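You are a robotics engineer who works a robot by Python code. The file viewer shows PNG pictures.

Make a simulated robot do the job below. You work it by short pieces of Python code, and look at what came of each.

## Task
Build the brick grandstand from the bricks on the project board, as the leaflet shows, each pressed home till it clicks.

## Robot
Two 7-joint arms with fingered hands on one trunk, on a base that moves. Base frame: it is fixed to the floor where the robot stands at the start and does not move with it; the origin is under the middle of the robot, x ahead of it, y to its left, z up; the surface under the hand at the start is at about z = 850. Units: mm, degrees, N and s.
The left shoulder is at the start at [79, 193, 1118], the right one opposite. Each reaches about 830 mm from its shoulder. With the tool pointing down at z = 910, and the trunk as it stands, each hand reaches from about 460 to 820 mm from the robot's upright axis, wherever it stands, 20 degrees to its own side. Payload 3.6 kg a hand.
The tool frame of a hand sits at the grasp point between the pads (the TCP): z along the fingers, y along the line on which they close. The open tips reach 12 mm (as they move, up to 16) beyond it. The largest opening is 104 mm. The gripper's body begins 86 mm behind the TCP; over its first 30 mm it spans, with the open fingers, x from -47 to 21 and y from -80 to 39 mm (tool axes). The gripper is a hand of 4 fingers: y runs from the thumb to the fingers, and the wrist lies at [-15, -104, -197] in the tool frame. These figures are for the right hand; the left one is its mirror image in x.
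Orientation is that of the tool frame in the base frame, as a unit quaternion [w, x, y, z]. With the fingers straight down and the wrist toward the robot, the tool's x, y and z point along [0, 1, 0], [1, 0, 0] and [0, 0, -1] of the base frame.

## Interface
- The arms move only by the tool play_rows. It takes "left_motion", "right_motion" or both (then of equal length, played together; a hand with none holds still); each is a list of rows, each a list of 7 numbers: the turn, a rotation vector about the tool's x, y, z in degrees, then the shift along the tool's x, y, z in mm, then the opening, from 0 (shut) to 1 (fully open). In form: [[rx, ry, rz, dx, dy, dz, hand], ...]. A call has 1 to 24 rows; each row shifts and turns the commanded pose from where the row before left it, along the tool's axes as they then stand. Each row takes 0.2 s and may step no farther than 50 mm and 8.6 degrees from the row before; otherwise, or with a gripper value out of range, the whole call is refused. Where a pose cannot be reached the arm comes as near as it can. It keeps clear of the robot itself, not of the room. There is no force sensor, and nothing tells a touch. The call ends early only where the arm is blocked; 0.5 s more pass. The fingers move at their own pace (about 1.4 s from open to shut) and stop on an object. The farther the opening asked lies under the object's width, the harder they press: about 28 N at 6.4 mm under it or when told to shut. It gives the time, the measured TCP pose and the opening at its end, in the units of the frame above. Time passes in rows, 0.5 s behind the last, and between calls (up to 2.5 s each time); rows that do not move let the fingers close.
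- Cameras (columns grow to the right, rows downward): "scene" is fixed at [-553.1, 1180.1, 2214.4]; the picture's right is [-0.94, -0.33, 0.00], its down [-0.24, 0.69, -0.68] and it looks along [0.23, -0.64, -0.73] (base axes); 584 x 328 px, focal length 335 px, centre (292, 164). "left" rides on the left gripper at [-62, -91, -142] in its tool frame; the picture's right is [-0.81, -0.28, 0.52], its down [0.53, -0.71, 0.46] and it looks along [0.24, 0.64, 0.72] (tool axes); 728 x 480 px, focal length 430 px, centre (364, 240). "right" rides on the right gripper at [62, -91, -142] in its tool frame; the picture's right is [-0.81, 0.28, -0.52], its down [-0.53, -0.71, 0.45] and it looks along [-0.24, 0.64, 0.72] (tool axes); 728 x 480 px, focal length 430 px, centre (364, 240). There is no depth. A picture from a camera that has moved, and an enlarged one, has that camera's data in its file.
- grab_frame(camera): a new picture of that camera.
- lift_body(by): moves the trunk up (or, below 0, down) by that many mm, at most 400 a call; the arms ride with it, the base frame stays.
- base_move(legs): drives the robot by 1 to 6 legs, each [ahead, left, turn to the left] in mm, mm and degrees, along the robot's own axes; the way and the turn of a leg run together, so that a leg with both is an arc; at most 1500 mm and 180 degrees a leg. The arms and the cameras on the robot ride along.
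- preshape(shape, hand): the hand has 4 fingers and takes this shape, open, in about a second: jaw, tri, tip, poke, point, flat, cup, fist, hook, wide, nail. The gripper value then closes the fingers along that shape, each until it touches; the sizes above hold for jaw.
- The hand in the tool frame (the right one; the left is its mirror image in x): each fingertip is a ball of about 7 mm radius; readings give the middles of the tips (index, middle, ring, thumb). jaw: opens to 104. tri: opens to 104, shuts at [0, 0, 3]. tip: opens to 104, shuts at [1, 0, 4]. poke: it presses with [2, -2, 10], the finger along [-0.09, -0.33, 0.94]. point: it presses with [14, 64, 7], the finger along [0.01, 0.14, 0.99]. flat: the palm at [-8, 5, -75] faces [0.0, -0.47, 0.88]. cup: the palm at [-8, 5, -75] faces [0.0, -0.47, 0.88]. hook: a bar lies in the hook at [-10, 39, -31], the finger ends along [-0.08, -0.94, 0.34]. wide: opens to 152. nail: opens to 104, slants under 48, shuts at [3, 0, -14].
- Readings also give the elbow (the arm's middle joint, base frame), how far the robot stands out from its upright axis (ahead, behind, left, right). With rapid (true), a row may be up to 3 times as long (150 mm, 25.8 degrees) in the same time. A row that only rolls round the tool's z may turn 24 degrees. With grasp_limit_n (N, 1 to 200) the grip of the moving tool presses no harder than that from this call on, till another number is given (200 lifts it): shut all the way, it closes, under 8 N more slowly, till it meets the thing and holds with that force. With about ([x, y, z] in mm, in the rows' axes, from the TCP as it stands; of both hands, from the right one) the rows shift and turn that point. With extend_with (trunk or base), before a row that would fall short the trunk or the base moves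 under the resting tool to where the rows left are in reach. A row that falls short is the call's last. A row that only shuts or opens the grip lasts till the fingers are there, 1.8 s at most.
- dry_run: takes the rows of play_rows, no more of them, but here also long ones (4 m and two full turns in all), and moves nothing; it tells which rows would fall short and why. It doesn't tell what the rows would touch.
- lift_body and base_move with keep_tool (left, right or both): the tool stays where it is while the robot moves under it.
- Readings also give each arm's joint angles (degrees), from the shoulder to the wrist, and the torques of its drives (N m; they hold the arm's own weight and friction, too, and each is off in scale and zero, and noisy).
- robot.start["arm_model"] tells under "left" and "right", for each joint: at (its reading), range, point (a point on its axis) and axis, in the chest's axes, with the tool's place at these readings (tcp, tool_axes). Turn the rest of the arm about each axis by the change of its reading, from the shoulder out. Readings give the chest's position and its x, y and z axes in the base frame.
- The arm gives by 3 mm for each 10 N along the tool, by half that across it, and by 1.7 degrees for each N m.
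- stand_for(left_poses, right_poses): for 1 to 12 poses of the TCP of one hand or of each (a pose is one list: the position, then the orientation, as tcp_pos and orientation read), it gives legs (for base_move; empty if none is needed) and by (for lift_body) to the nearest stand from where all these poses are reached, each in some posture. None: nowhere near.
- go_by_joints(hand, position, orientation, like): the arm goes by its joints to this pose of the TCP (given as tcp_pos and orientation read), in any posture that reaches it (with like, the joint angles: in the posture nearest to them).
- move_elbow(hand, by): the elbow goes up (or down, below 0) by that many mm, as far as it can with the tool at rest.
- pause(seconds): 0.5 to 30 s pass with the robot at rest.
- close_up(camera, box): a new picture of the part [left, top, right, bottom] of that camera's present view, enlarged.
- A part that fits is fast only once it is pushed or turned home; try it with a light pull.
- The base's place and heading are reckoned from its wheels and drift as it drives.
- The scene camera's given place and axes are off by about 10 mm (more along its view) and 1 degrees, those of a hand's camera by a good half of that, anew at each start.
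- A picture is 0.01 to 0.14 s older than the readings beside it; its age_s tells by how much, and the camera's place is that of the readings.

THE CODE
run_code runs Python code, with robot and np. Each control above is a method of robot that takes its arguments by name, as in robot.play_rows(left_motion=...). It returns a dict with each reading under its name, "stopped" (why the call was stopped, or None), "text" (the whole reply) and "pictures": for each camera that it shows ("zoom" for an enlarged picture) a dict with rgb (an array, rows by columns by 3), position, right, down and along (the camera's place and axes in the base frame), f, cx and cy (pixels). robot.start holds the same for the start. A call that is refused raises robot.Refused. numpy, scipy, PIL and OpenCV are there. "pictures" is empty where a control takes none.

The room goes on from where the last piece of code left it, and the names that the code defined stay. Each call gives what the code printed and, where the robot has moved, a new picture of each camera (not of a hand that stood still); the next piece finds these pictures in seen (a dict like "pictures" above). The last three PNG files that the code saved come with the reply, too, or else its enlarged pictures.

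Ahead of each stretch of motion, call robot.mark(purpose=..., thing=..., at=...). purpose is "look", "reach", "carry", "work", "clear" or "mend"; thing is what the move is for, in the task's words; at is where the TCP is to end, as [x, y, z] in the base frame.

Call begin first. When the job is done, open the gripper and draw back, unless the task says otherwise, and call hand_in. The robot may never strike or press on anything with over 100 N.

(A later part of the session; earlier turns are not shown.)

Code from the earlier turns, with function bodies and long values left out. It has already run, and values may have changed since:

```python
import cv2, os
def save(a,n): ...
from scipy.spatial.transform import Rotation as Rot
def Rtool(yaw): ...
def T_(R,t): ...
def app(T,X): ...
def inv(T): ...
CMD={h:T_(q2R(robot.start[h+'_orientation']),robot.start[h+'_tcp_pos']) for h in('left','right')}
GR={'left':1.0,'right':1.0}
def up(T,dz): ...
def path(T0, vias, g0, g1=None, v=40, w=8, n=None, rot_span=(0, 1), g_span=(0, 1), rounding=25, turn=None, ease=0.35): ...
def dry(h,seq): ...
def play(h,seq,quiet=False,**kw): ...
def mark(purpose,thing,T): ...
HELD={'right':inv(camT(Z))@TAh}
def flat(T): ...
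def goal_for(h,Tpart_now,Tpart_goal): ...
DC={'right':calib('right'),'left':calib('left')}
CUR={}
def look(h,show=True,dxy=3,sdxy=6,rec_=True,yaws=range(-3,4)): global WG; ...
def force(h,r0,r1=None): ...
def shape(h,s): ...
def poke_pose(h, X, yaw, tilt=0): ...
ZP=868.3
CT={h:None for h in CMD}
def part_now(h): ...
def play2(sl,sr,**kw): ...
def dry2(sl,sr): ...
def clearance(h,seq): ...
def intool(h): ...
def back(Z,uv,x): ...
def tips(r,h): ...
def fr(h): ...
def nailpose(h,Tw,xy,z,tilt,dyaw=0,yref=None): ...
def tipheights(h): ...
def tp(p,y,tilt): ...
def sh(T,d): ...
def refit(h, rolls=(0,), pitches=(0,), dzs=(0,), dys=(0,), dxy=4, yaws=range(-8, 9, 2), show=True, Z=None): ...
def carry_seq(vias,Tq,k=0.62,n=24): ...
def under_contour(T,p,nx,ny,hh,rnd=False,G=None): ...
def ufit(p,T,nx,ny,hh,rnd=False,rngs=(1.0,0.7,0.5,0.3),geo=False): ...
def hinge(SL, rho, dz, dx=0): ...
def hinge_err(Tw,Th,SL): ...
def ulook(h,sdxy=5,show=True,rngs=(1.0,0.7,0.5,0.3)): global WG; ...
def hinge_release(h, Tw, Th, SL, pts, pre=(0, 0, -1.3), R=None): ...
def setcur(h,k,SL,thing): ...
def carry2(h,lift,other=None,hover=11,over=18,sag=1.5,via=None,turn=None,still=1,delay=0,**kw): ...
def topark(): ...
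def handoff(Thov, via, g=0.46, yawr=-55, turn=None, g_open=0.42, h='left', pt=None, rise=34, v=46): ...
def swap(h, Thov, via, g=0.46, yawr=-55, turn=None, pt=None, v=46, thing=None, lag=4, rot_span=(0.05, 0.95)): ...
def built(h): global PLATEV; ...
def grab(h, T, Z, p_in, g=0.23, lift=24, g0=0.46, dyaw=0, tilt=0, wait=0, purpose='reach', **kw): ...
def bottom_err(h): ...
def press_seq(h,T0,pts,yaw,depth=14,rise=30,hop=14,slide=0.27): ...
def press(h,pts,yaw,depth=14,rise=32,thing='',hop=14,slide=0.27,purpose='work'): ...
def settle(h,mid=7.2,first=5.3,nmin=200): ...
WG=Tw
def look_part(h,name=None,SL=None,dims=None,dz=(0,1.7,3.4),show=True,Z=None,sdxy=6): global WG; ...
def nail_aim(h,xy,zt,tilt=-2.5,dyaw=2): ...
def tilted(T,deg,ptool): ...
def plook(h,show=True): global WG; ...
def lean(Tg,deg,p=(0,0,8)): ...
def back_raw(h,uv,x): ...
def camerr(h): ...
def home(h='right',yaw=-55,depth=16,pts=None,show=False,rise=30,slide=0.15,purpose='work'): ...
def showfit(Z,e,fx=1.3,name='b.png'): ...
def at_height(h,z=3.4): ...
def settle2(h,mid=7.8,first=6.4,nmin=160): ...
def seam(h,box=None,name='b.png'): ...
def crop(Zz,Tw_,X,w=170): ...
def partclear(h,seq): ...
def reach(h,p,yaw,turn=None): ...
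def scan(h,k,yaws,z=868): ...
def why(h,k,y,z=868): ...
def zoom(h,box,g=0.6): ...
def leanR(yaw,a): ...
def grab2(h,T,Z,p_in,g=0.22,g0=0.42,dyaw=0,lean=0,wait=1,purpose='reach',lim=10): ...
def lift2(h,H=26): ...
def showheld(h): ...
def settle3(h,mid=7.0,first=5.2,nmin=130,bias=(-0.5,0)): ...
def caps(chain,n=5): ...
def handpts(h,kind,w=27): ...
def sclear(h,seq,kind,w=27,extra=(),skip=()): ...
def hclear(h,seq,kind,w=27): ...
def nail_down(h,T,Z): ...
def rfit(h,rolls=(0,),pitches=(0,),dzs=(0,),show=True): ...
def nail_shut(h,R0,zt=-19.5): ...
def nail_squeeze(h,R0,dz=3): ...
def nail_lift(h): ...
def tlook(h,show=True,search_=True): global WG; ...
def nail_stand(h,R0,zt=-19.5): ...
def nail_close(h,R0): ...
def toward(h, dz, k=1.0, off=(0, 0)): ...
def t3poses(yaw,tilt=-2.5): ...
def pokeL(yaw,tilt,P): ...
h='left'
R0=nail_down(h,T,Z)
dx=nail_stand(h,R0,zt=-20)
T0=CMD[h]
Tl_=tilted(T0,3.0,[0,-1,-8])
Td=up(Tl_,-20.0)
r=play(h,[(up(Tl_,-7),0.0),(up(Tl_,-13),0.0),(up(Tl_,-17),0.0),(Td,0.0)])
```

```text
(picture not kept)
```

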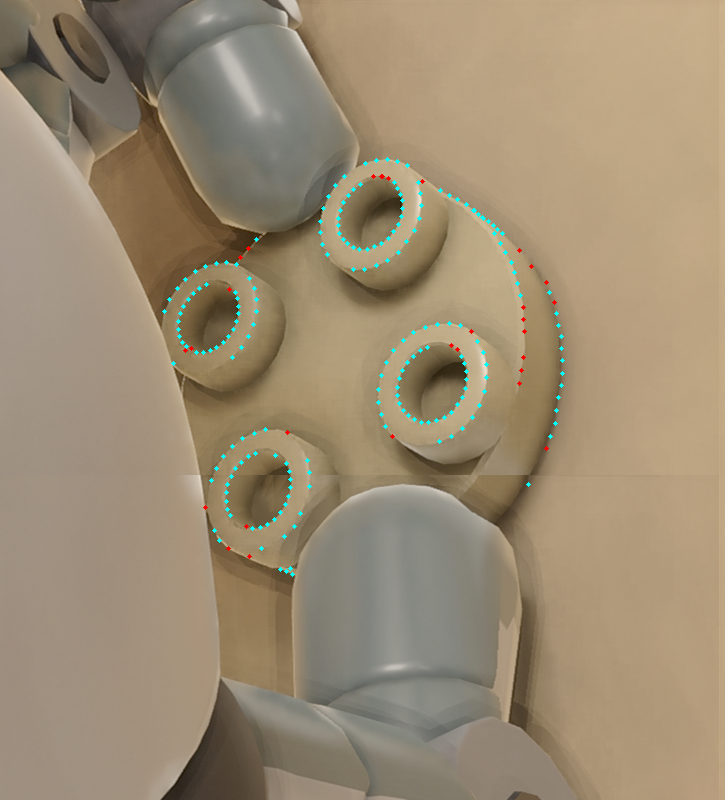

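```python
T0=CMD[h]; mark('carry','tan round plate',up(T0,22))
r=play(h,[(up(T0,z),0.0) for z in (4,9,15,22)]); print(tips(r,h)); T=rfit(h,rolls=(0,6,-6),pitches=(0,5,-5))
```

```text
t 576.2 left tcp [739.9  29.9 871.9] yaw -74.9 | meas-cmd [-2.1  0.1  2.9] rot [ 0.1  0.1 -0.2] | w 24.9 stopped None
t 576.2 w 24.9 idx [-2.6, 19.3, -12.7] th [-2.3, -21.7, -15.2] ring z -66.3
n 208 [740.5  25.8 884.8] yaw -75.4 roll(near up) 5.2 pitch(left up) 2.1 in tool [ -1.9  -0.2 -12.2]
tips in part frame: idx [19.4 -0.6  2.1] thumb [-21.7  -0.5   1.3]
at 576 s; pictures: scene, left, _.png, a.png
```

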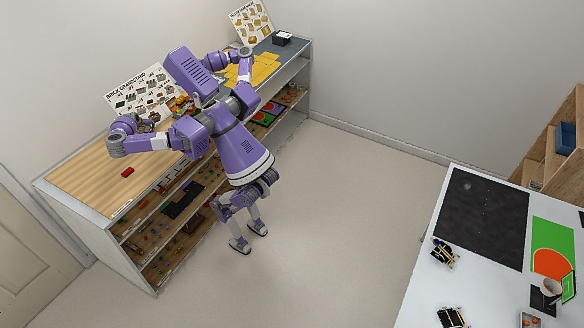

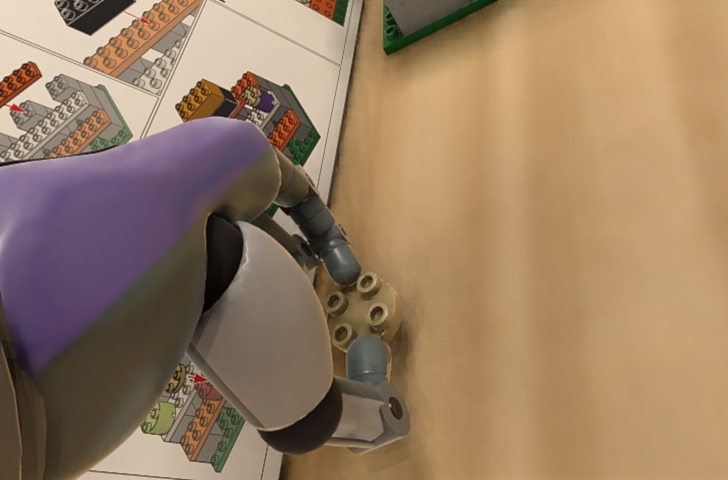

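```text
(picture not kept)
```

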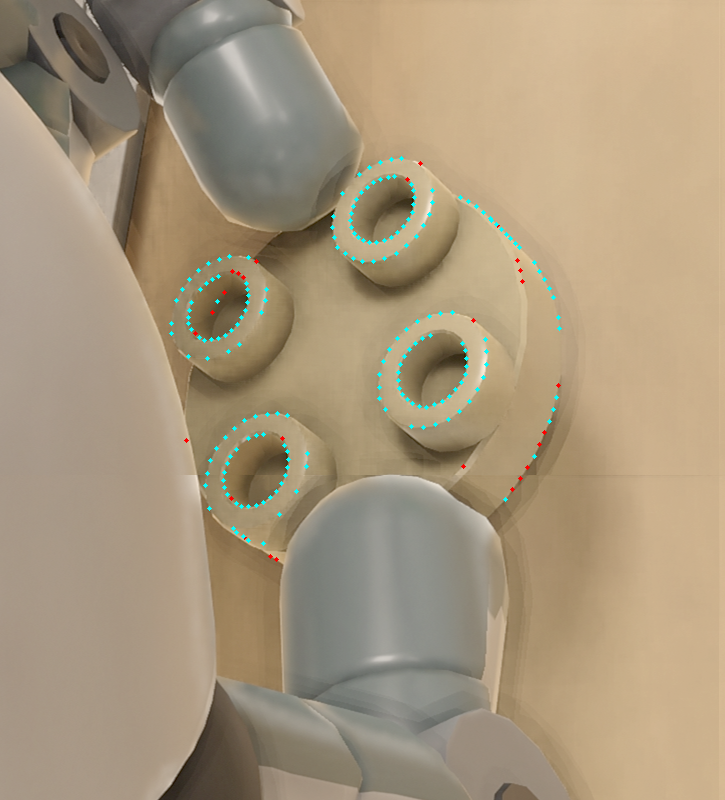

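```python
c=CUR[h]; W=flat(WG); W[2,3]=ZP; Tn=part_now(h); Tp=goal_for(h,Tn,W@c['SL'])
Tlow=Tp.copy(); Tlow[:3,3]=[664,-92,872]
seq=path(CMD[h],[[700,-10,870],Tlow],0.0,v=20,w=6.8,rounding=40,rot_span=(0.1,1.0)); print(len(seq),hclear(h,seq,'nail'),sclear(h,seq[-3:],'nail'))
t=dry(h,seq)['text']; print(t[:200])
if t.startswith('every'):
    mark('carry','tan round plate',Tp); r=play(h,seq); print(tips(r,h)); T=rfit(h,rolls=(0,5),pitches=(0,5))
```

```text
12 [26, 32, 39, 45, 49, 51, 53, 54, 56, 57, 59, 60] ['O2 42', 'O2 39', 'O2 39']
every row is in reach
left fingertips at the last pose, as now bent (base frame): [[680.0, -96.0, 890.0], [655.0, -81.0, 933.0], [655.0, -64.0, 940.0], [638.0, -91.0, 889.0]]
t 579.1 left tcp [661.2 -92.3 875.8] yaw -6.0 | meas-cmd [-2.8 -0.3  3.8] rot [-0.2 -0.  -0.4] | w 24.7 stopped None
t 579.1 w 24.7 idx [-2.6, 19.3, -12.7] th [-2.3, -21.7, -15.2] ring z -66.3
n 230 [662.1 -93.9 888.5] yaw -6.3 roll(near up) 0.8 pitch(left up) 1.1 in tool [ -2.   -0.2 -11.9]
tips in part frame: idx [19.3 -0.3  2.7] thumb [-21.8  -0.3   1.3]
at 579 s; pictures: scene, left, _.png, a.png
```

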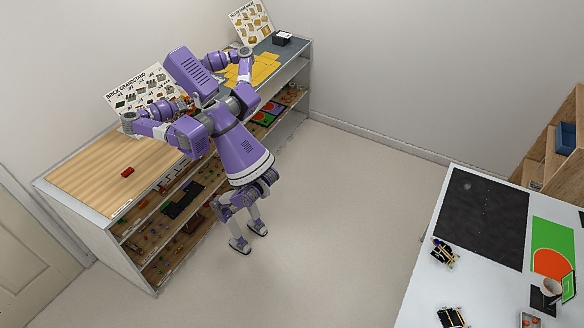

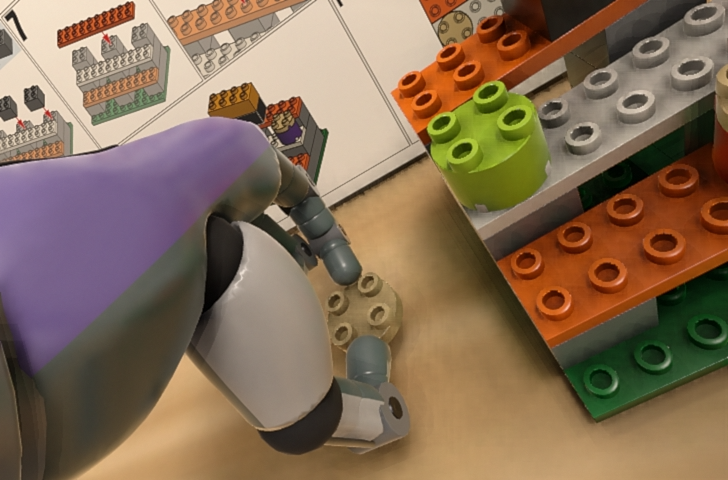

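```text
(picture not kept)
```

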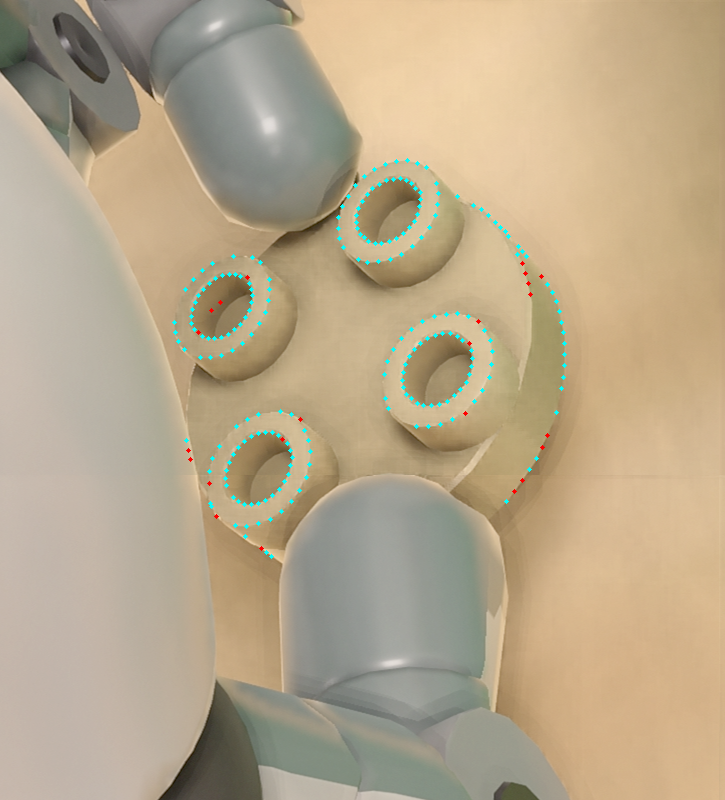

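```python
look(h,dxy=0,show=False); Tv=toward(h,10,1.0)
seq=path(CMD[h],[[661,-102,Tv[2,3]+6],up(Tv,6)[:3,3],Tv],0.0,v=19,w=6,rounding=22); print(len(seq),sclear(h,seq,'nail'),[(s[0]@intool(h))[:3,3].round(0).tolist() for s in seq])
t=dry(h,seq)['text']; print(t[:30])
if t.startswith('every'):
    r=play(h,seq); print(tips(r,h)); tlook(h)
```

```text
plate pos [ 648.96 -227.23  868.37] yaw -6.20 tilt(x,y) [ 0.06 -0.01] 22 0.16 | held n 218 slip d [-0.07 -0.03  0.08] rot [-0.01  0.05 -0.03]
   ERR d [ -1.4   69.95 -50.24] rot [ 1.07  0.76 -0.14] | torq [13.46, -0.95, 5.84, -0.06, -0.59, -0.13, -0.1]
8 ['O2 39', 'O2 39', 'O2 40', 'Gr 37', 'Gr 25', 'Gr 14', 'Gr 12', 'Gr 7'] [[662.0, -95.0, 894.0], [661.0, -98.0, 912.0], [661.0, -101.0, 930.0], [659.0, -109.0, 946.0], [658.0, -127.0, 950.0], [658.0, -145.0, 950.0], [657.0, -159.0, 949.0], [657.0, -163.0, 944.0]]
every row is in reach
left fin
t 581.0 left tcp [ 653.7 -161.5  934.8] yaw -6.0 | meas-cmd [-4.4  0.5  2.6] rot [ 0.2 -0.1 -0.6] | w 24.7 stopped None
t 581.0 w 24.7 idx [-2.6, 19.3, -12.7] th [-2.3, -21.7, -15.2] ring z -66.3
n 246 [ 653.7 -163.   946.9] yaw -6.4 roll(near up) 0.0 pitch(left up) 1.1 in tool [ -2.2  -0.3 -12. ]
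tips in part frame: idx [19.4 -0.1  2.6] thumb [-21.7  -0.    1.2]
plate pos [ 648.28 -226.33  867.65] yaw -6.17 tilt(x,y) [0.19 0.06] 55 0.26 | held n 243 slip d [-0.02 -0.02  0.02] rot [-0.06 -0.   -0.05]
   ERR d [-1.67 -0.6   8.97] rot [ 1.11 -0.15 -0.25] | torq [14.56, 0.64, 6.4, -0.16, -0.67, -0.04, 0.03]
slip d [-0.06 -0.18  0.07] rot [ 0.53 -0.06  0.02] bottom [-1.64 -0.4   8.97]
at 581 s; pictures: scene, left, _.png, a.png
```

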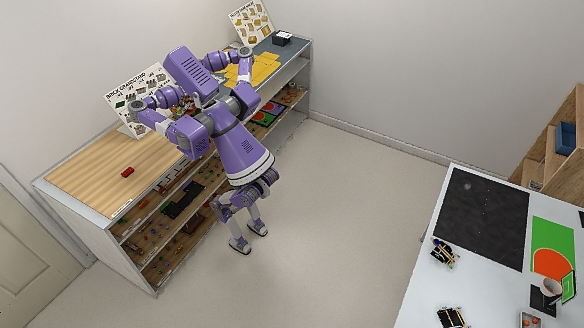

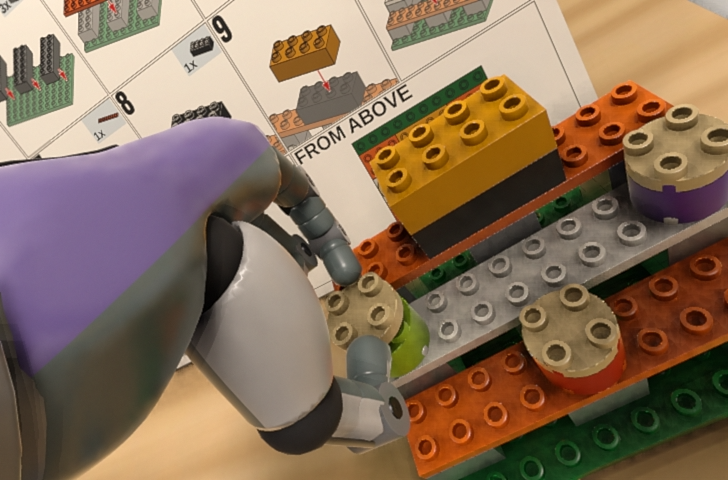

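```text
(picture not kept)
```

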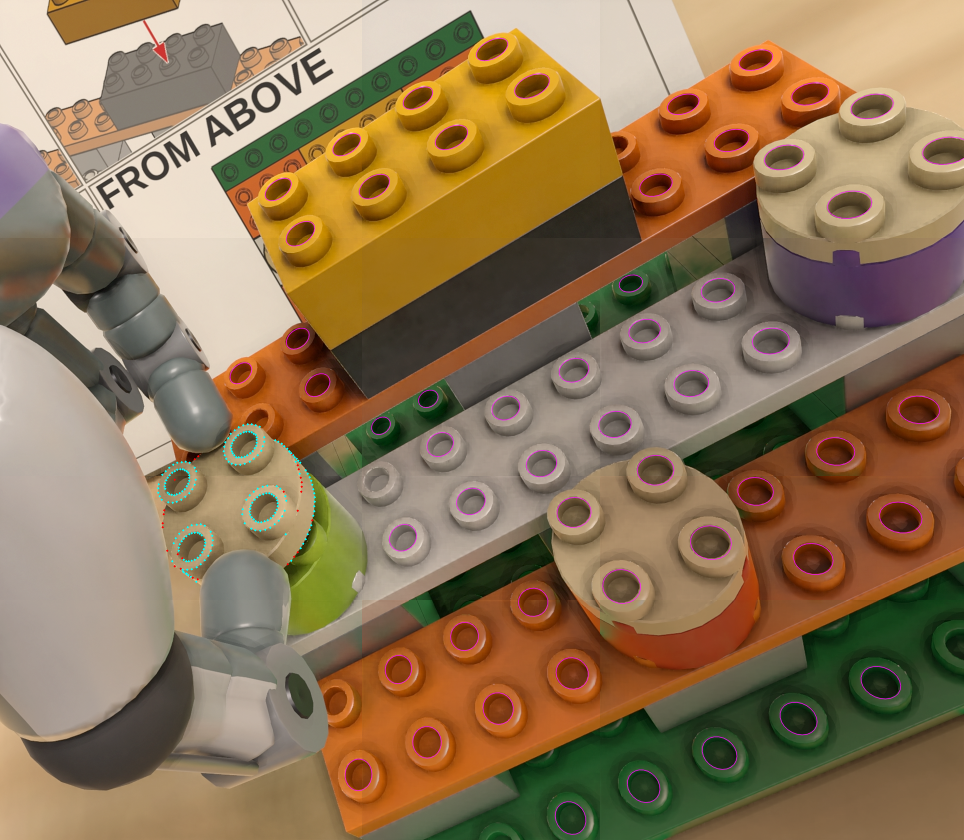

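```python
r=play(h,path(CMD[h],[toward(h,6.0,1.0)],0.0,n=2)); tlook(h,show=False,search_=False); b=bottom_err(h)
if c['e']['n']>150 and np.abs(b[:2]).max()<2.5:
    T1=toward(h,5.2,1.0); T2=toward(h,2.3,1.0)
    r=play(h,[(T1,0.0)]+path(T1,[T2],0.0,n=2)+[(T2,0.0)]); print(tips(r,h)); tlook(h,search_=False); at_height(h,3.4); at_height(h,4.0)
```

```text
t 581.8 left tcp [ 655.5 -162.9  931.4] yaw -5.3 | meas-cmd [-4.2 -1.   2.2] rot [-0.1 -0.  -0.3] | w 24.7 stopped None
plate pos [ 648.28 -227.73  868.94] yaw -6.22 tilt(x,y) [ 0.16 -0.01] 54 0.23 | held n 245 slip d [ 0.03  0.01 -0.04] rot [ 0.02 -0.03 -0.02]
   ERR d [ 0.89 -0.64  5.87] rot [-0.27 -0.14  0.17] | torq [13.94, 0.58, 6.07, -0.18, -0.68, -0.24, 0.01]
slip d [ 0.03  0.01 -0.04] rot [ 0.02 -0.03 -0.02] bottom [ 0.91 -0.69  5.87]
t 582.7 left tcp [ 655.2 -161.7  929.9] yaw -5.5 | meas-cmd [-3.7 -0.6  4.2] rot [ 0.1 -0.2 -0.2] | w 24.7 stopped None
t 582.7 w 24.7 idx [-2.8, 18.4, -12.9] th [-2.3, -21.7, -15.2] ring z -66.3
plate pos [ 648.64 -228.05  868.2 ] yaw -6.44 tilt(x,y) [0.19 0.01] 56 0.25 | held n 249 slip d [-0.14 -0.66 -0.39] rot [ 0.44 -0.95 -0.31]
   ERR d [-0.24 -0.14  3.28] rot [ 0.62 -0.91  0.06] | torq [13.55, 0.49, 5.9, -0.23, -0.59, -0.14, 0.01]
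slip d [-0.14 -0.66 -0.39] rot [ 0.44 -0.95 -0.31] bottom [-0.07 -0.03  3.28]
at 3.4 n 246 d [-0.34 -0.19  3.4 ] rot [ 0.59 -0.85  0.06] bottom [-0.18 -0.08  3.4 ]
at 4.0 n 232 d [-0.82 -0.41  4.  ] rot [ 0.56 -0.51  0.09] bottom [-0.73 -0.31  4.  ]
at 583 s; pictures: scene, left, _.png, a.png
```

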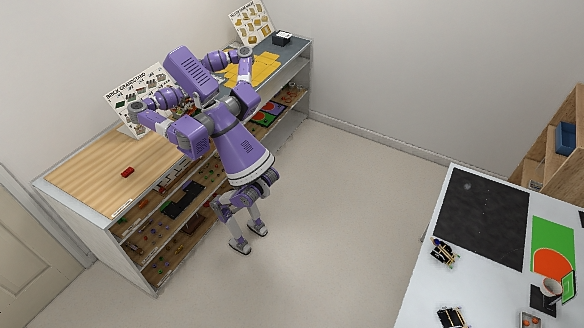

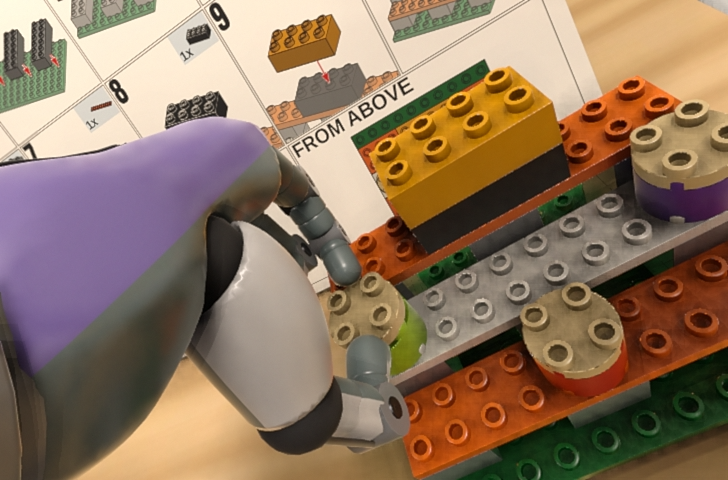

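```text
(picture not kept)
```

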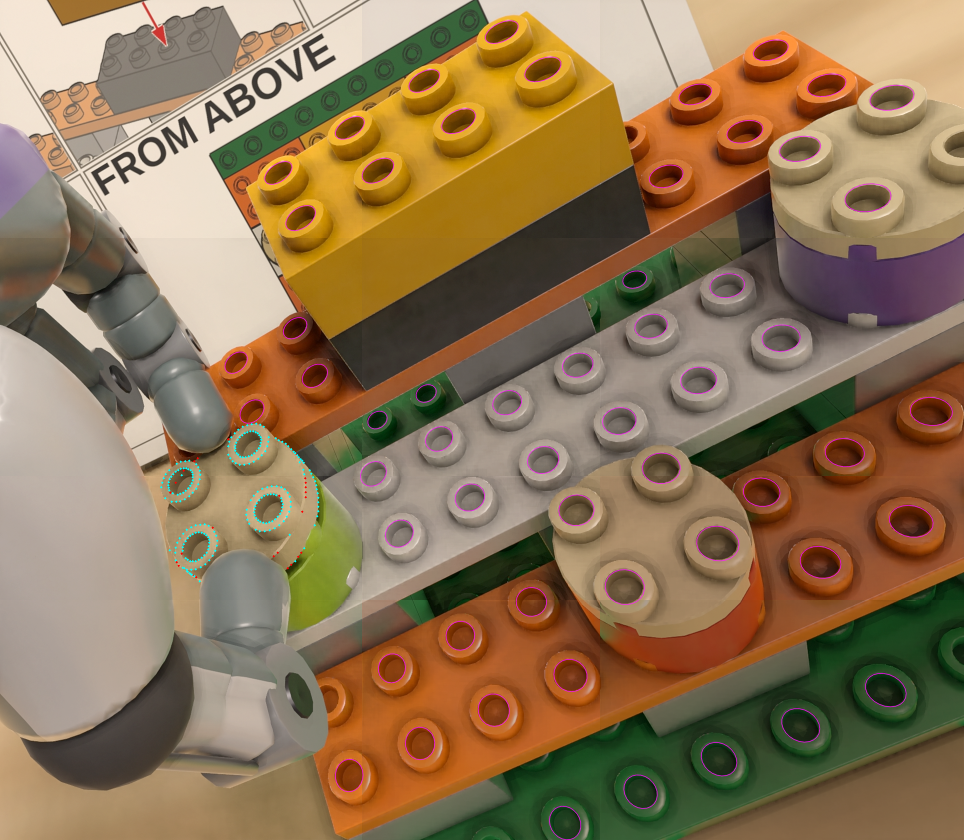

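```python
W=flat(WG); W[2,3]=ZP; corners=app(W,np.array([[-64,80,-10],[64,80,-10],[48,80,64],[-64,-80,-10],[48,-32,102],[0,64,70]],float))
def camview(h,Tt,P):
    C_=Tt@CT[h]@DC[h]; Q=app(inv(C_),P); return np.c_[364+430*Q[:,0]/Q[:,2],240+430*Q[:,1]/Q[:,2]].round(0).astype(int).tolist()
for pos,yaw in (([650,90,950],-60),([660,70,950],-55),([650,100,960],-70),([670,100,940],-60)):
    Tt=T_(Rtool(yaw),np.array(pos,float)); print(pos,yaw,camview('left',Tt,corners),clearance('left',[(Tt,0)]))
```

```text
[650, 90, 950] -60 [[548, 54], [397, 91], [370, 17], [565, -80], [381, -120], [428, -27]] leaflet 132 wall 320
[660, 70, 950] -55 [[593, 67], [426, 94], [401, 17], [625, -87], [424, -138], [468, -28]] leaflet 119 wall 305
[650, 100, 960] -70 [[494, 67], [362, 116], [331, 51], [489, -43], [325, -67], [379, 7]] leaflet 141 wall 325
[670, 100, 940] -60 [[575, 23], [413, 68], [388, -14], [589, -110], [399, -156], [450, -63]] leaflet 112 wall 303
at 583 s; pictures: none, as the robot has not moved
```

```python
h='left'; Trest=T_(Rtool(-62)@Rot.from_euler('x',-20,degrees=True).as_matrix(),np.array([660,110,965.])); print(camview('left',Trest,corners))
T0=CMD[h]; g=0.38
seq=[(T0,g),(up(T0,7),g),(up(T0,20),g)]
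s1=path(seq[-1][0],[up(T0,34)[:3,3],[655,-20,972],Trest],g,1.0,v=40,w=8.4,rounding=30,rot_span=(0.15,1),g_span=(0.4,1))
c=CUR['right']=dict(CUR[h]); Tpk=up(poke_pose('right',app(W,c['SL'][:3,3])+[0,0,2.85],-112),30)
s2=path(CMD['right'],[[590,-280,990],[620,-175,990],Tpk],1.0,v=38,rounding=40); k=max(4,len(s1)+3-len(s2)); s2=[(CMD['right'],1.0)]*k+s2
print(len(s1),len(s2),sclear(h,seq+s1[:5],'nail',40),sclear('right',s2[k:]+[(up(Tpk,-31),1)],'poke'),clearance('right',s2)); t=dry2(seq+s1,[(CMD['right'],1.0)]*3+s2); print(t[:200])
if t.startswith('every'):
    mark('clear','tan round plate',Trest); play(h,seq,grasp_limit_n=200,quiet=True); play2(s1,s2); look_part('right',dz=(3.2,3.9),show=True)
```

```text
[[601, 130], [463, 172], [439, 107], [613, 39], [452, 15], [488, 70]]
9 13 ['O2 2', 'O2 9', 'Gr 22', 'Gr 35', 'O2 52', 'Gr 78', 'O2 107', 'O2 135'] ['T2 85', 'T2 65', 'T2 50', 'T2 51', 'T2 56', 'Y 52', 'Y 42', 'Y 33', 'Y 29', 'Gr 1'] leaflet 110 wall 219
left hand would fall short: row 9, 10, 11 (row 9: joint 4 at its end (1 is at the shoulder); short by 26.0 mm and 5.0 degrees; another posture of the arm reaches the last pose; with extend_with the ro
at 583 s; pictures: scene
```

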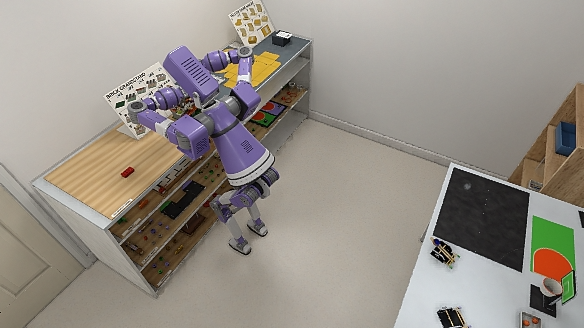

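```python
done=False
for pos,yaw,tl in (([715,150,955],-75,-15),([730,190,950],-80,-12),([750,230,945],-85,-10)):
    Trest=T_(Rtool(yaw)@Rot.from_euler('x',tl,degrees=True).as_matrix(),np.array(pos,float))
    s1=path(seq[-1][0],[up(T0,34)[:3,3],[680,-20,968],Trest],g,1.0,v=42,w=8.4,rounding=30,rot_span=(0.1,1),g_span=(0.4,1))
    s2=path(CMD['right'],[[590,-280,990],[620,-175,990],Tpk],1.0,v=38,rounding=40); k=max(4,len(s1)+2-len(s2)); s2=[(CMD['right'],1.0)]*k+s2
    t=dry2(seq+s1,[(CMD['right'],1.0)]*3+s2); print(pos,camview('left',Trest,corners),clearance(h,s1),hclear(h,s1,'nail',100),t[:120])
    if t.startswith('every') and min(hclear(h,s1,'nail',100))>30:
        mark('clear','tan round plate',Trest); play(h,seq,grasp_limit_n=200,quiet=True); play2(s1,s2); look_part('right',dz=(3.2,3.9),show=True); break
```

```text
[715, 150, 955] [[565, 69], [437, 131], [414, 64], [545, 5], [406, -14], [458, 23]] leaflet 87 wall 267 [72, 76, 82, 88, 93, 97, 103, 109, 115, 122] every row is in reach
left fingertips at the last pose, as now bent (base frame): [[714.0, 135.0, 976.0], [717.0, 168.0,
t 587.5 left tcp [711.7 150.5 957.6] yaw -75.3 | meas-cmd [-3.3  0.5  2.6] rot [-0.1 -0.  -0.3] | w 98.6 stopped None
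t 587.5 right tcp [ 657.6 -162.3  977.7] yaw -112.3 | meas-cmd [ 2.1 -2.3  2.7] rot [-0.1  0.2 -0.3] | w 0.0 stopped None
plate pos [ 648.16 -226.71  868.02] yaw -6.34 tilt(x,y) [-0.01 -0.01] 36 0.18 | part n 231  ERR d [-0.22 -0.18  3.11] rot [ 0.75 -0.41  0.11]
at 588 s; pictures: scene, right, left, a.png
```

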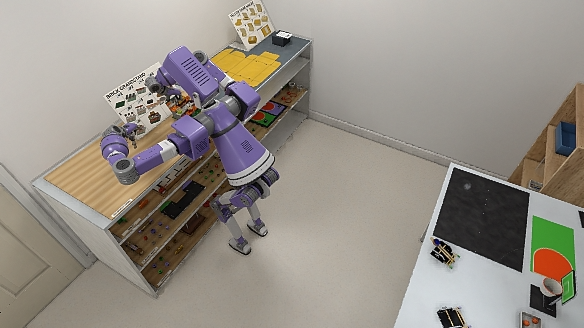

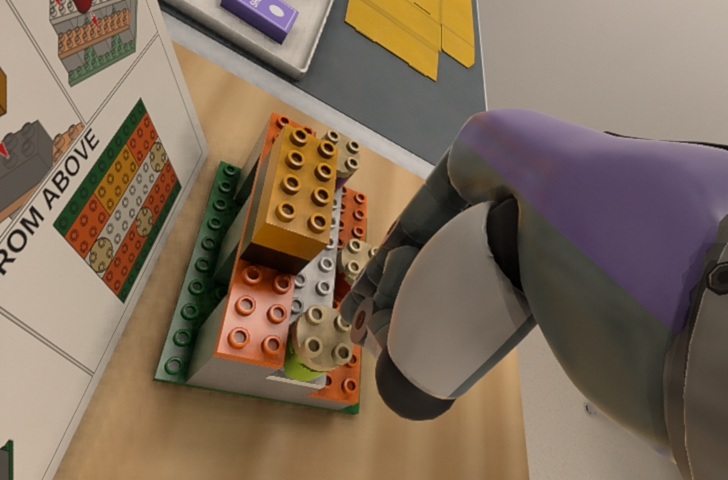

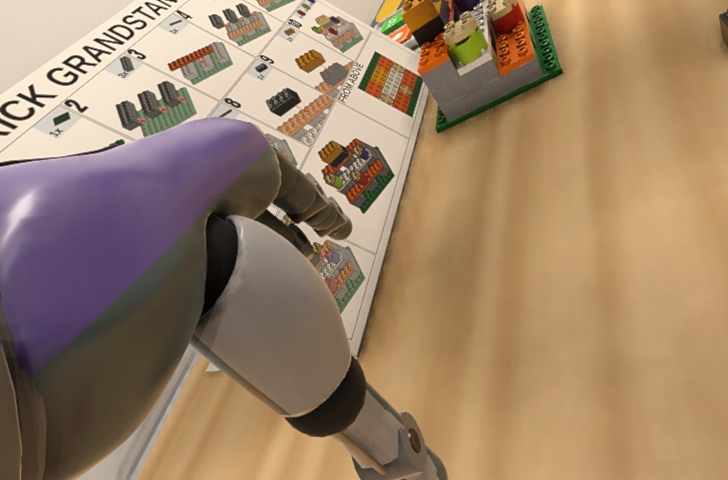

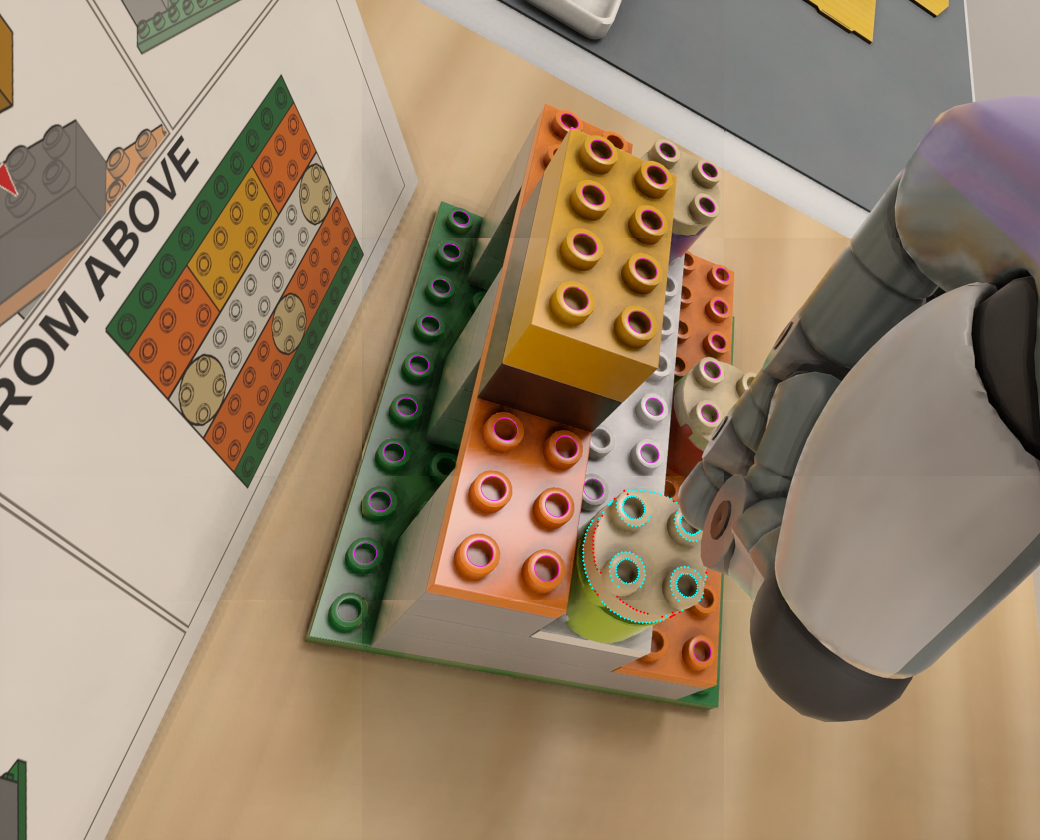

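```python
ok=home('right',yaw=-112,depth=15,slide=0.05,pts=[[0.0,65.0,70.4]],show=False); seam('right')
a=zoom('left',[400,0,570,140],0.7); save(cv2.resize(a,None,fx=1.5,fy=1.5,interpolation=cv2.INTER_CUBIC),'a.png')
```

```text
t 589.4 right tcp [ 654.  -160.   945.7] yaw -112.4 | meas-cmd [-0.6 -2.3 17.2] rot [-0.5 -0.6 -0.4] | w 0.0 stopped None
F [-5.6 -6.  33.5] [2.9, -2.9, 2.0]
plate pos [ 648.69 -226.09  868.43] yaw -6.41 tilt(x,y) [-0.03  0.04] 38 0.19 | part n 183  ERR d [-0.09 -0.07 -0.11] rot [-0.02  0.11  0.05]
seated
[(188, 'd [ 0.   -0.    0.06] rot [0.1  0.08 0.  ]'), (187, 'd [0.   0.   0.06] rot [0.1  0.08 0.  ]'), (187, 'd [0.   0.   0.07] rot [0.1  0.08 0.  ]')]
at 590 s; pictures: scene, right, _.png, b.png, a.png
```

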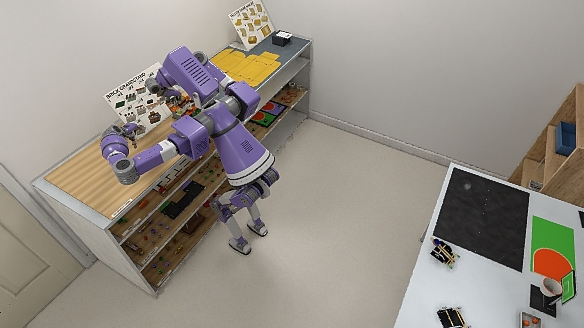

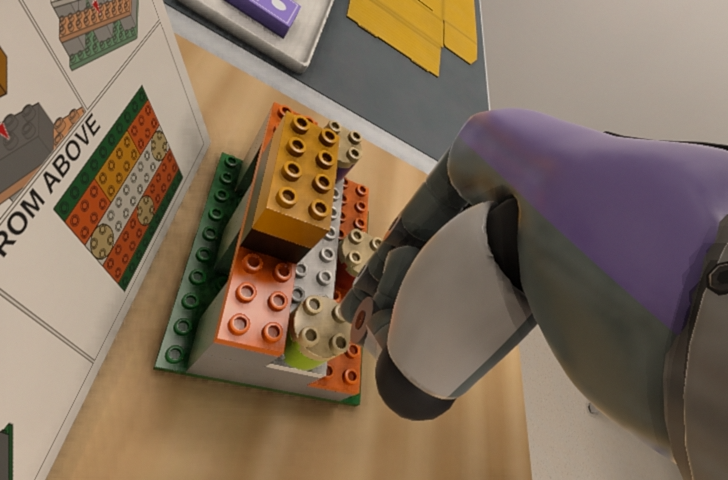

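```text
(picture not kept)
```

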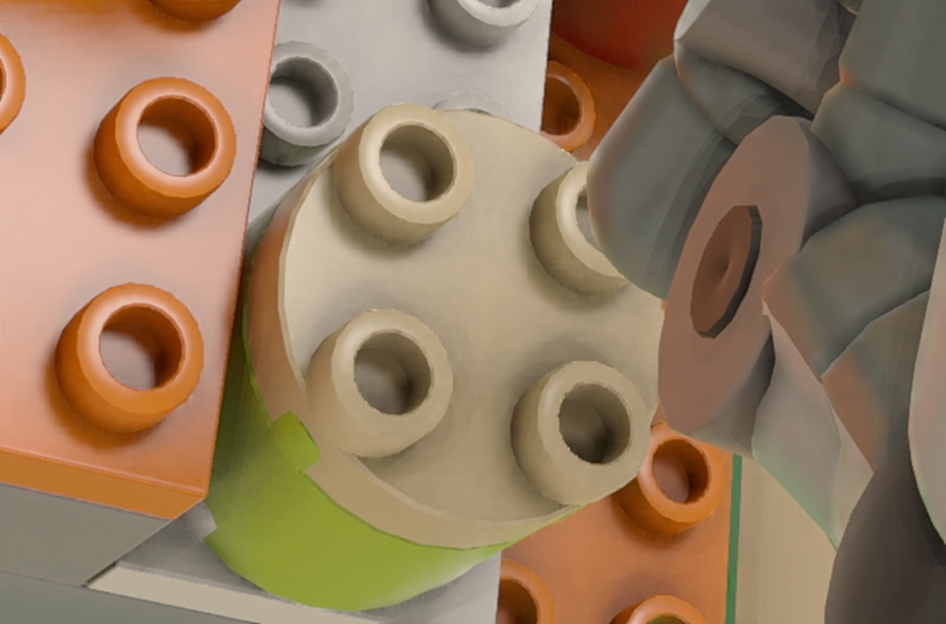

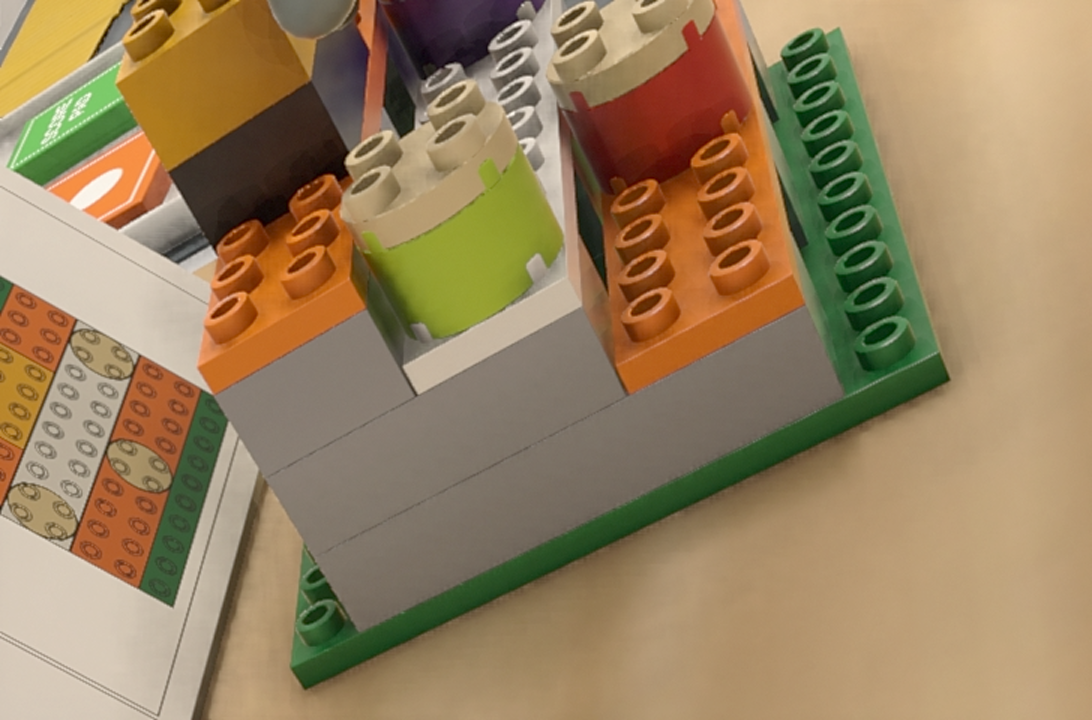

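```python
built('right')
a=zoom('left',[305,120,426,230],0.8); b=zoom('left',[290,215,411,325],0.8); save(np.hstack([a,b]),'b.png')
W=flat(WG); W[2,3]=ZP; cr=app(W,np.array([[-64,-80,-10],[64,-80,-10],[48,-80,64],[-64,80,-10],[48,32,102],[0,64,70]],float))
for pos,yaw,tl in (([590,-420,990],15,0),([600,-430,980],25,-10),([620,-440,980],25,0),([570,-400,1000],20,-10)):
    Tt=T_(Rtool(yaw)@Rot.from_euler('x',tl,degrees=True).as_matrix(),np.array(pos,float)); print(pos,yaw,camview('right',Tt,cr),app(inv(W)@Tt@CT['right'],np.zeros(3)).round(0))
```

```text
[590, -420, 990] 15 [[98, 263], [253, 182], [272, 129], [-76, 63], [172, -54], [52, -43]] [-144. -174.  263.]
[600, -430, 980] 25 [[78, 258], [251, 213], [276, 150], [-40, 64], [206, -12], [99, -14]] [-156. -214.  236.]
[620, -440, 980] 25 [[58, 229], [246, 177], [262, 116], [-62, 17], [186, -75], [69, -74]] [-115. -209.  253.]
[570, -400, 1000] 20 [[135, 298], [273, 235], [301, 184], [-3, 118], [227, 34], [127, 38]] [-189. -176.  256.]
at 590 s; pictures: b.png
```

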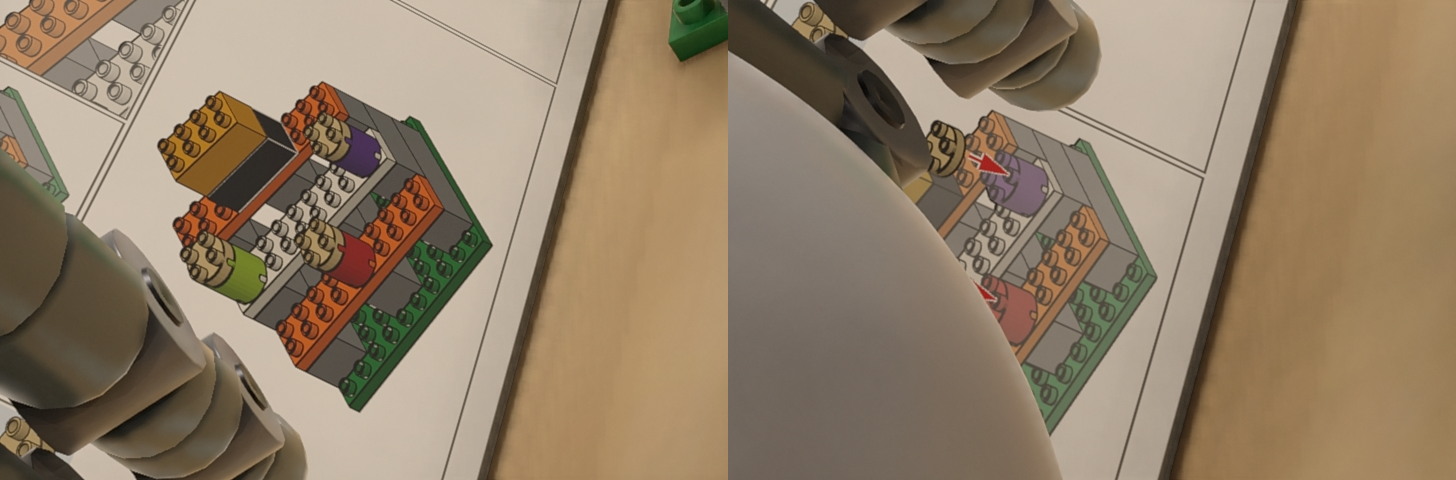

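```python
Tt=T_(Rtool(20)@Rot.from_euler('x',-10,degrees=True).as_matrix(),[570,-400,1000])
print(np.round(Tt,2)); print(GR)
print(np.round(Rtool(-112),2))
for turn in (132,):
    seq=path(CMD['right'],[[615,-175,1000],[585,-290,1005],Tt],GR['right'],v=38,w=8.4,rounding=40,turn=turn)
    print(len(seq)); print(dry('right',seq)['text'])
    print(sclear('right',seq,'poke'))
    print([np.round(s[0][:3,3]).tolist() for s in seq])
```

```text
[[-3.4e-01  9.3e-01  1.6e-01  5.7e+02]
 [ 9.4e-01  3.4e-01  6.0e-02 -4.0e+02]
 [ 0.0e+00  1.7e-01 -9.8e-01  1.0e+03]
 [ 0.0e+00  0.0e+00  0.0e+00  1.0e+00]]
{'left': np.float64(1.0), 'right': np.float64(1.0)}
[[ 0.93 -0.37  0.  ]
 [-0.37 -0.93  0.  ]
 [ 0.    0.   -1.  ]]
16
right hand would fall short: row 15, 16 (row 15: joint 7 at its end (1 is at the shoulder); short by 3.0 mm and 3.0 degrees; another posture of the arm reaches the last pose; with extend_with the robot looks for a place from which the rows are in reach)
right fingertips at the last pose, as now bent (base frame): [[572.0, -397.0, 998.0], [563.0, -412.0, 1047.0], [564.0, -429.0, 1054.0], [560.0, -398.0, 1041.0]]
['T3 29', 'T3 37', 'Y 46', 'Y 54', 'Y 59', 'Y 62', 'Y 65', 'T2 66', 'T2 67', 'T2 69', 'T2 75', 'T2 84', 'T2 94', 'T2 104', 'T2 112', 'T2 117']
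[[647.0, -160.0, 978.0], [636.0, -165.0, 986.0], [623.0, -175.0, 994.0], [612.0, -192.0, 999.0], [606.0, -211.0, 1002.0], [600.0, -231.0, 1002.0], [595.0, -251.0, 1003.0], [590.0, -270.0, 1004.0], [586.0, -290.0, 1004.0], [582.0, -310.0, 1004.0], [579.0, -331.0, 1003.0], [577.0, -351.0, 1002.0], [574.0, -369.0, 1001.0], [572.0, -383.0, 1001.0], [571.0, -393.0, 1000.0], [570.0, -400.0, 1000.0]]
at 590 s; pictures: scene
```

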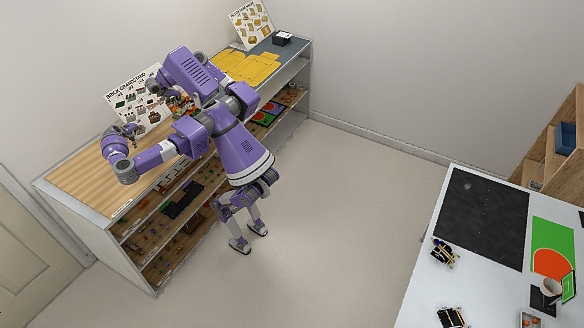

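```python
opts={}
for name,(yaw,tilt,p) in {'a':(20,-5,[570,-400,1000]),'b':(15,0,[590,-420,990]),'c':(15,-5,[585,-405,995]),'d':(10,-5,[580,-390,1000])}.items():
    Tt=T_(Rtool(yaw)@Rot.from_euler('x',tilt,degrees=True).as_matrix(),p)
    seq=path(CMD['right'],[[615,-175,1000],[585,-290,1005],Tt],GR['right'],v=38,w=8.4,rounding=40,turn=yaw+112)
    opts[name]=(Tt,seq)
    print(name,len(seq),dry('right',seq)['text'][:200]); print(sclear('right',seq,'poke')[-3:],clearance('right',seq))
```

```text
a 16 right hand would fall short: row 16 (row 16: joint 7 at its end (1 is at the shoulder); short by 7.0 mm and 8.0 degrees; another posture of the arm reaches the last pose; with extend_with the robot lo
['T2 104', 'T2 112', 'T2 117'] leaflet 129 wall 238
b 16 right hand would fall short: row 16 (row 16: joint 7 at its end (1 is at the shoulder); short by 9.0 mm and 8.0 degrees; another posture of the arm reaches the last pose; with extend_with the robot lo
['T2 108', 'T2 117', 'T2 123'] leaflet 129 wall 238
c 16 right hand would fall short: row 16 (row 16: joint 7 at its end (1 is at the shoulder); short by 6.0 mm and 7.0 degrees; another posture of the arm reaches the last pose; with extend_with the robot lo
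['T2 100', 'T2 108', 'T2 113'] leaflet 129 wall 238
d 15 every row is in reach
right fingertips at the last pose, as now bent (base frame): [[582.0, -388.0, 998.0], [575.0, -400.0, 1047.0], [574.0, -417.0, 1055.0], [574.0, -385.0, 1042.0]]
['T2 93', 'T2 101', 'T2 106'] leaflet 129 wall 238
at 590 s; pictures: scene
```

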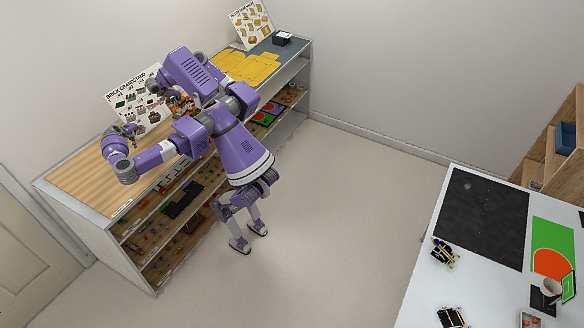

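```python
Tt,seq=opts['d']
mark('clear','grandstand',Tt)
r=play('right',seq)
r=shape('right','jaw')
```

```text
t 593.8 right tcp [ 581.  -388.9 1001.4] yaw 9.5 | meas-cmd [1.  1.1 1.4] rot [ 0.1 -0.2 -0.5] | w 0.0 stopped None
jaw 94.9 [[6.4, 56.2, 3.9], [-10.8, 53.2, 3.5], [-28.3, 53.7, 0.9], [1.3, -57.1, 2.2]] None
at 595 s; pictures: scene, right
```

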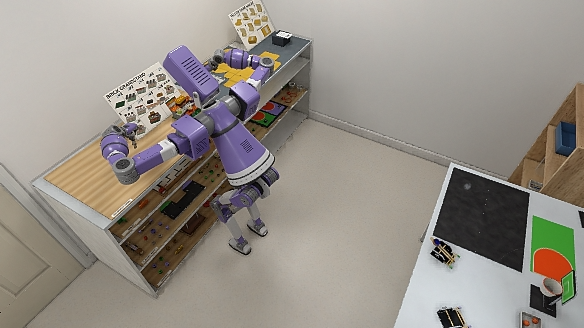

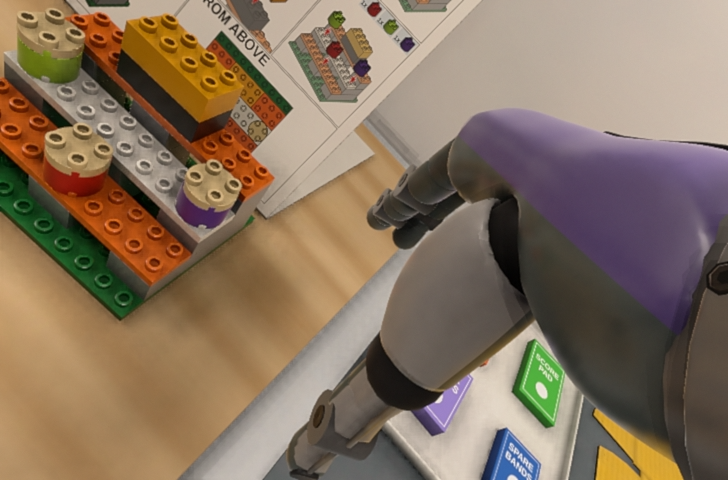

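```python
from PIL import Image
Image.fromarray(zoom('right',[0,0,300,330],0.75)).save('/tmp/f1.png')
Image.fromarray(zoom('right',[100,140,290,325],0.65)).save('/tmp/f2.png')
Image.fromarray(zoom('right',[270,0,430,110],0.75)).save('/tmp/f3.png')
```

```text
at 598 s; pictures: f1.png, f2.png, f3.png
```

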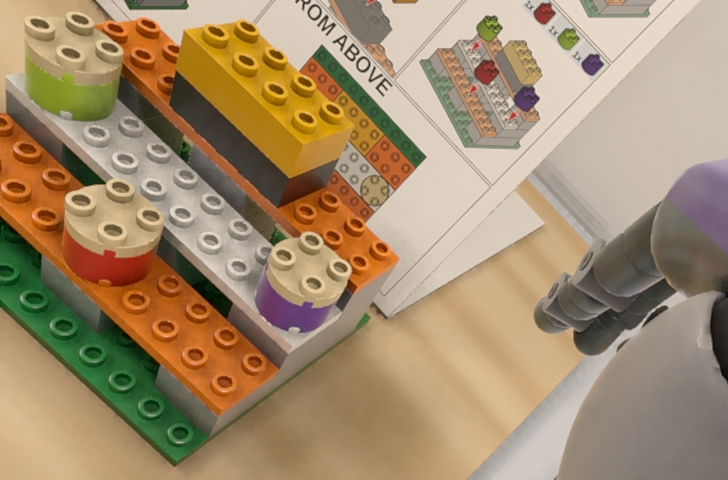

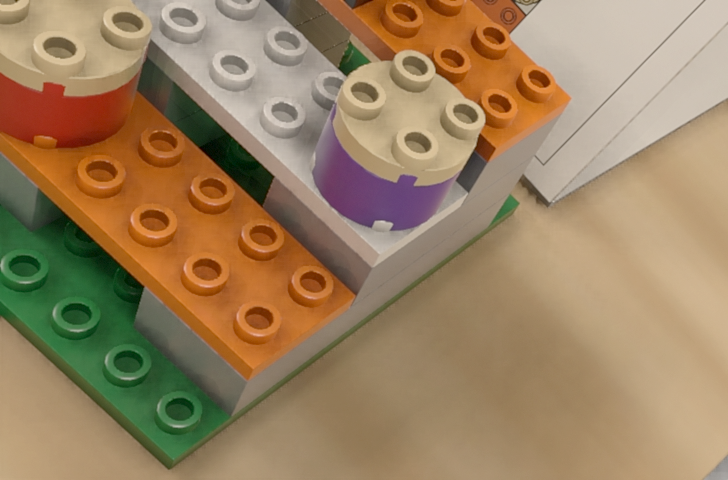

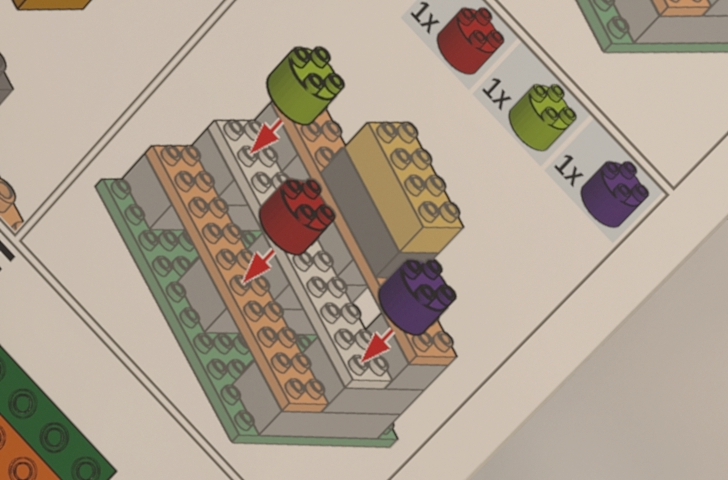

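Request:
hand_in()

```text
Handed in.
```

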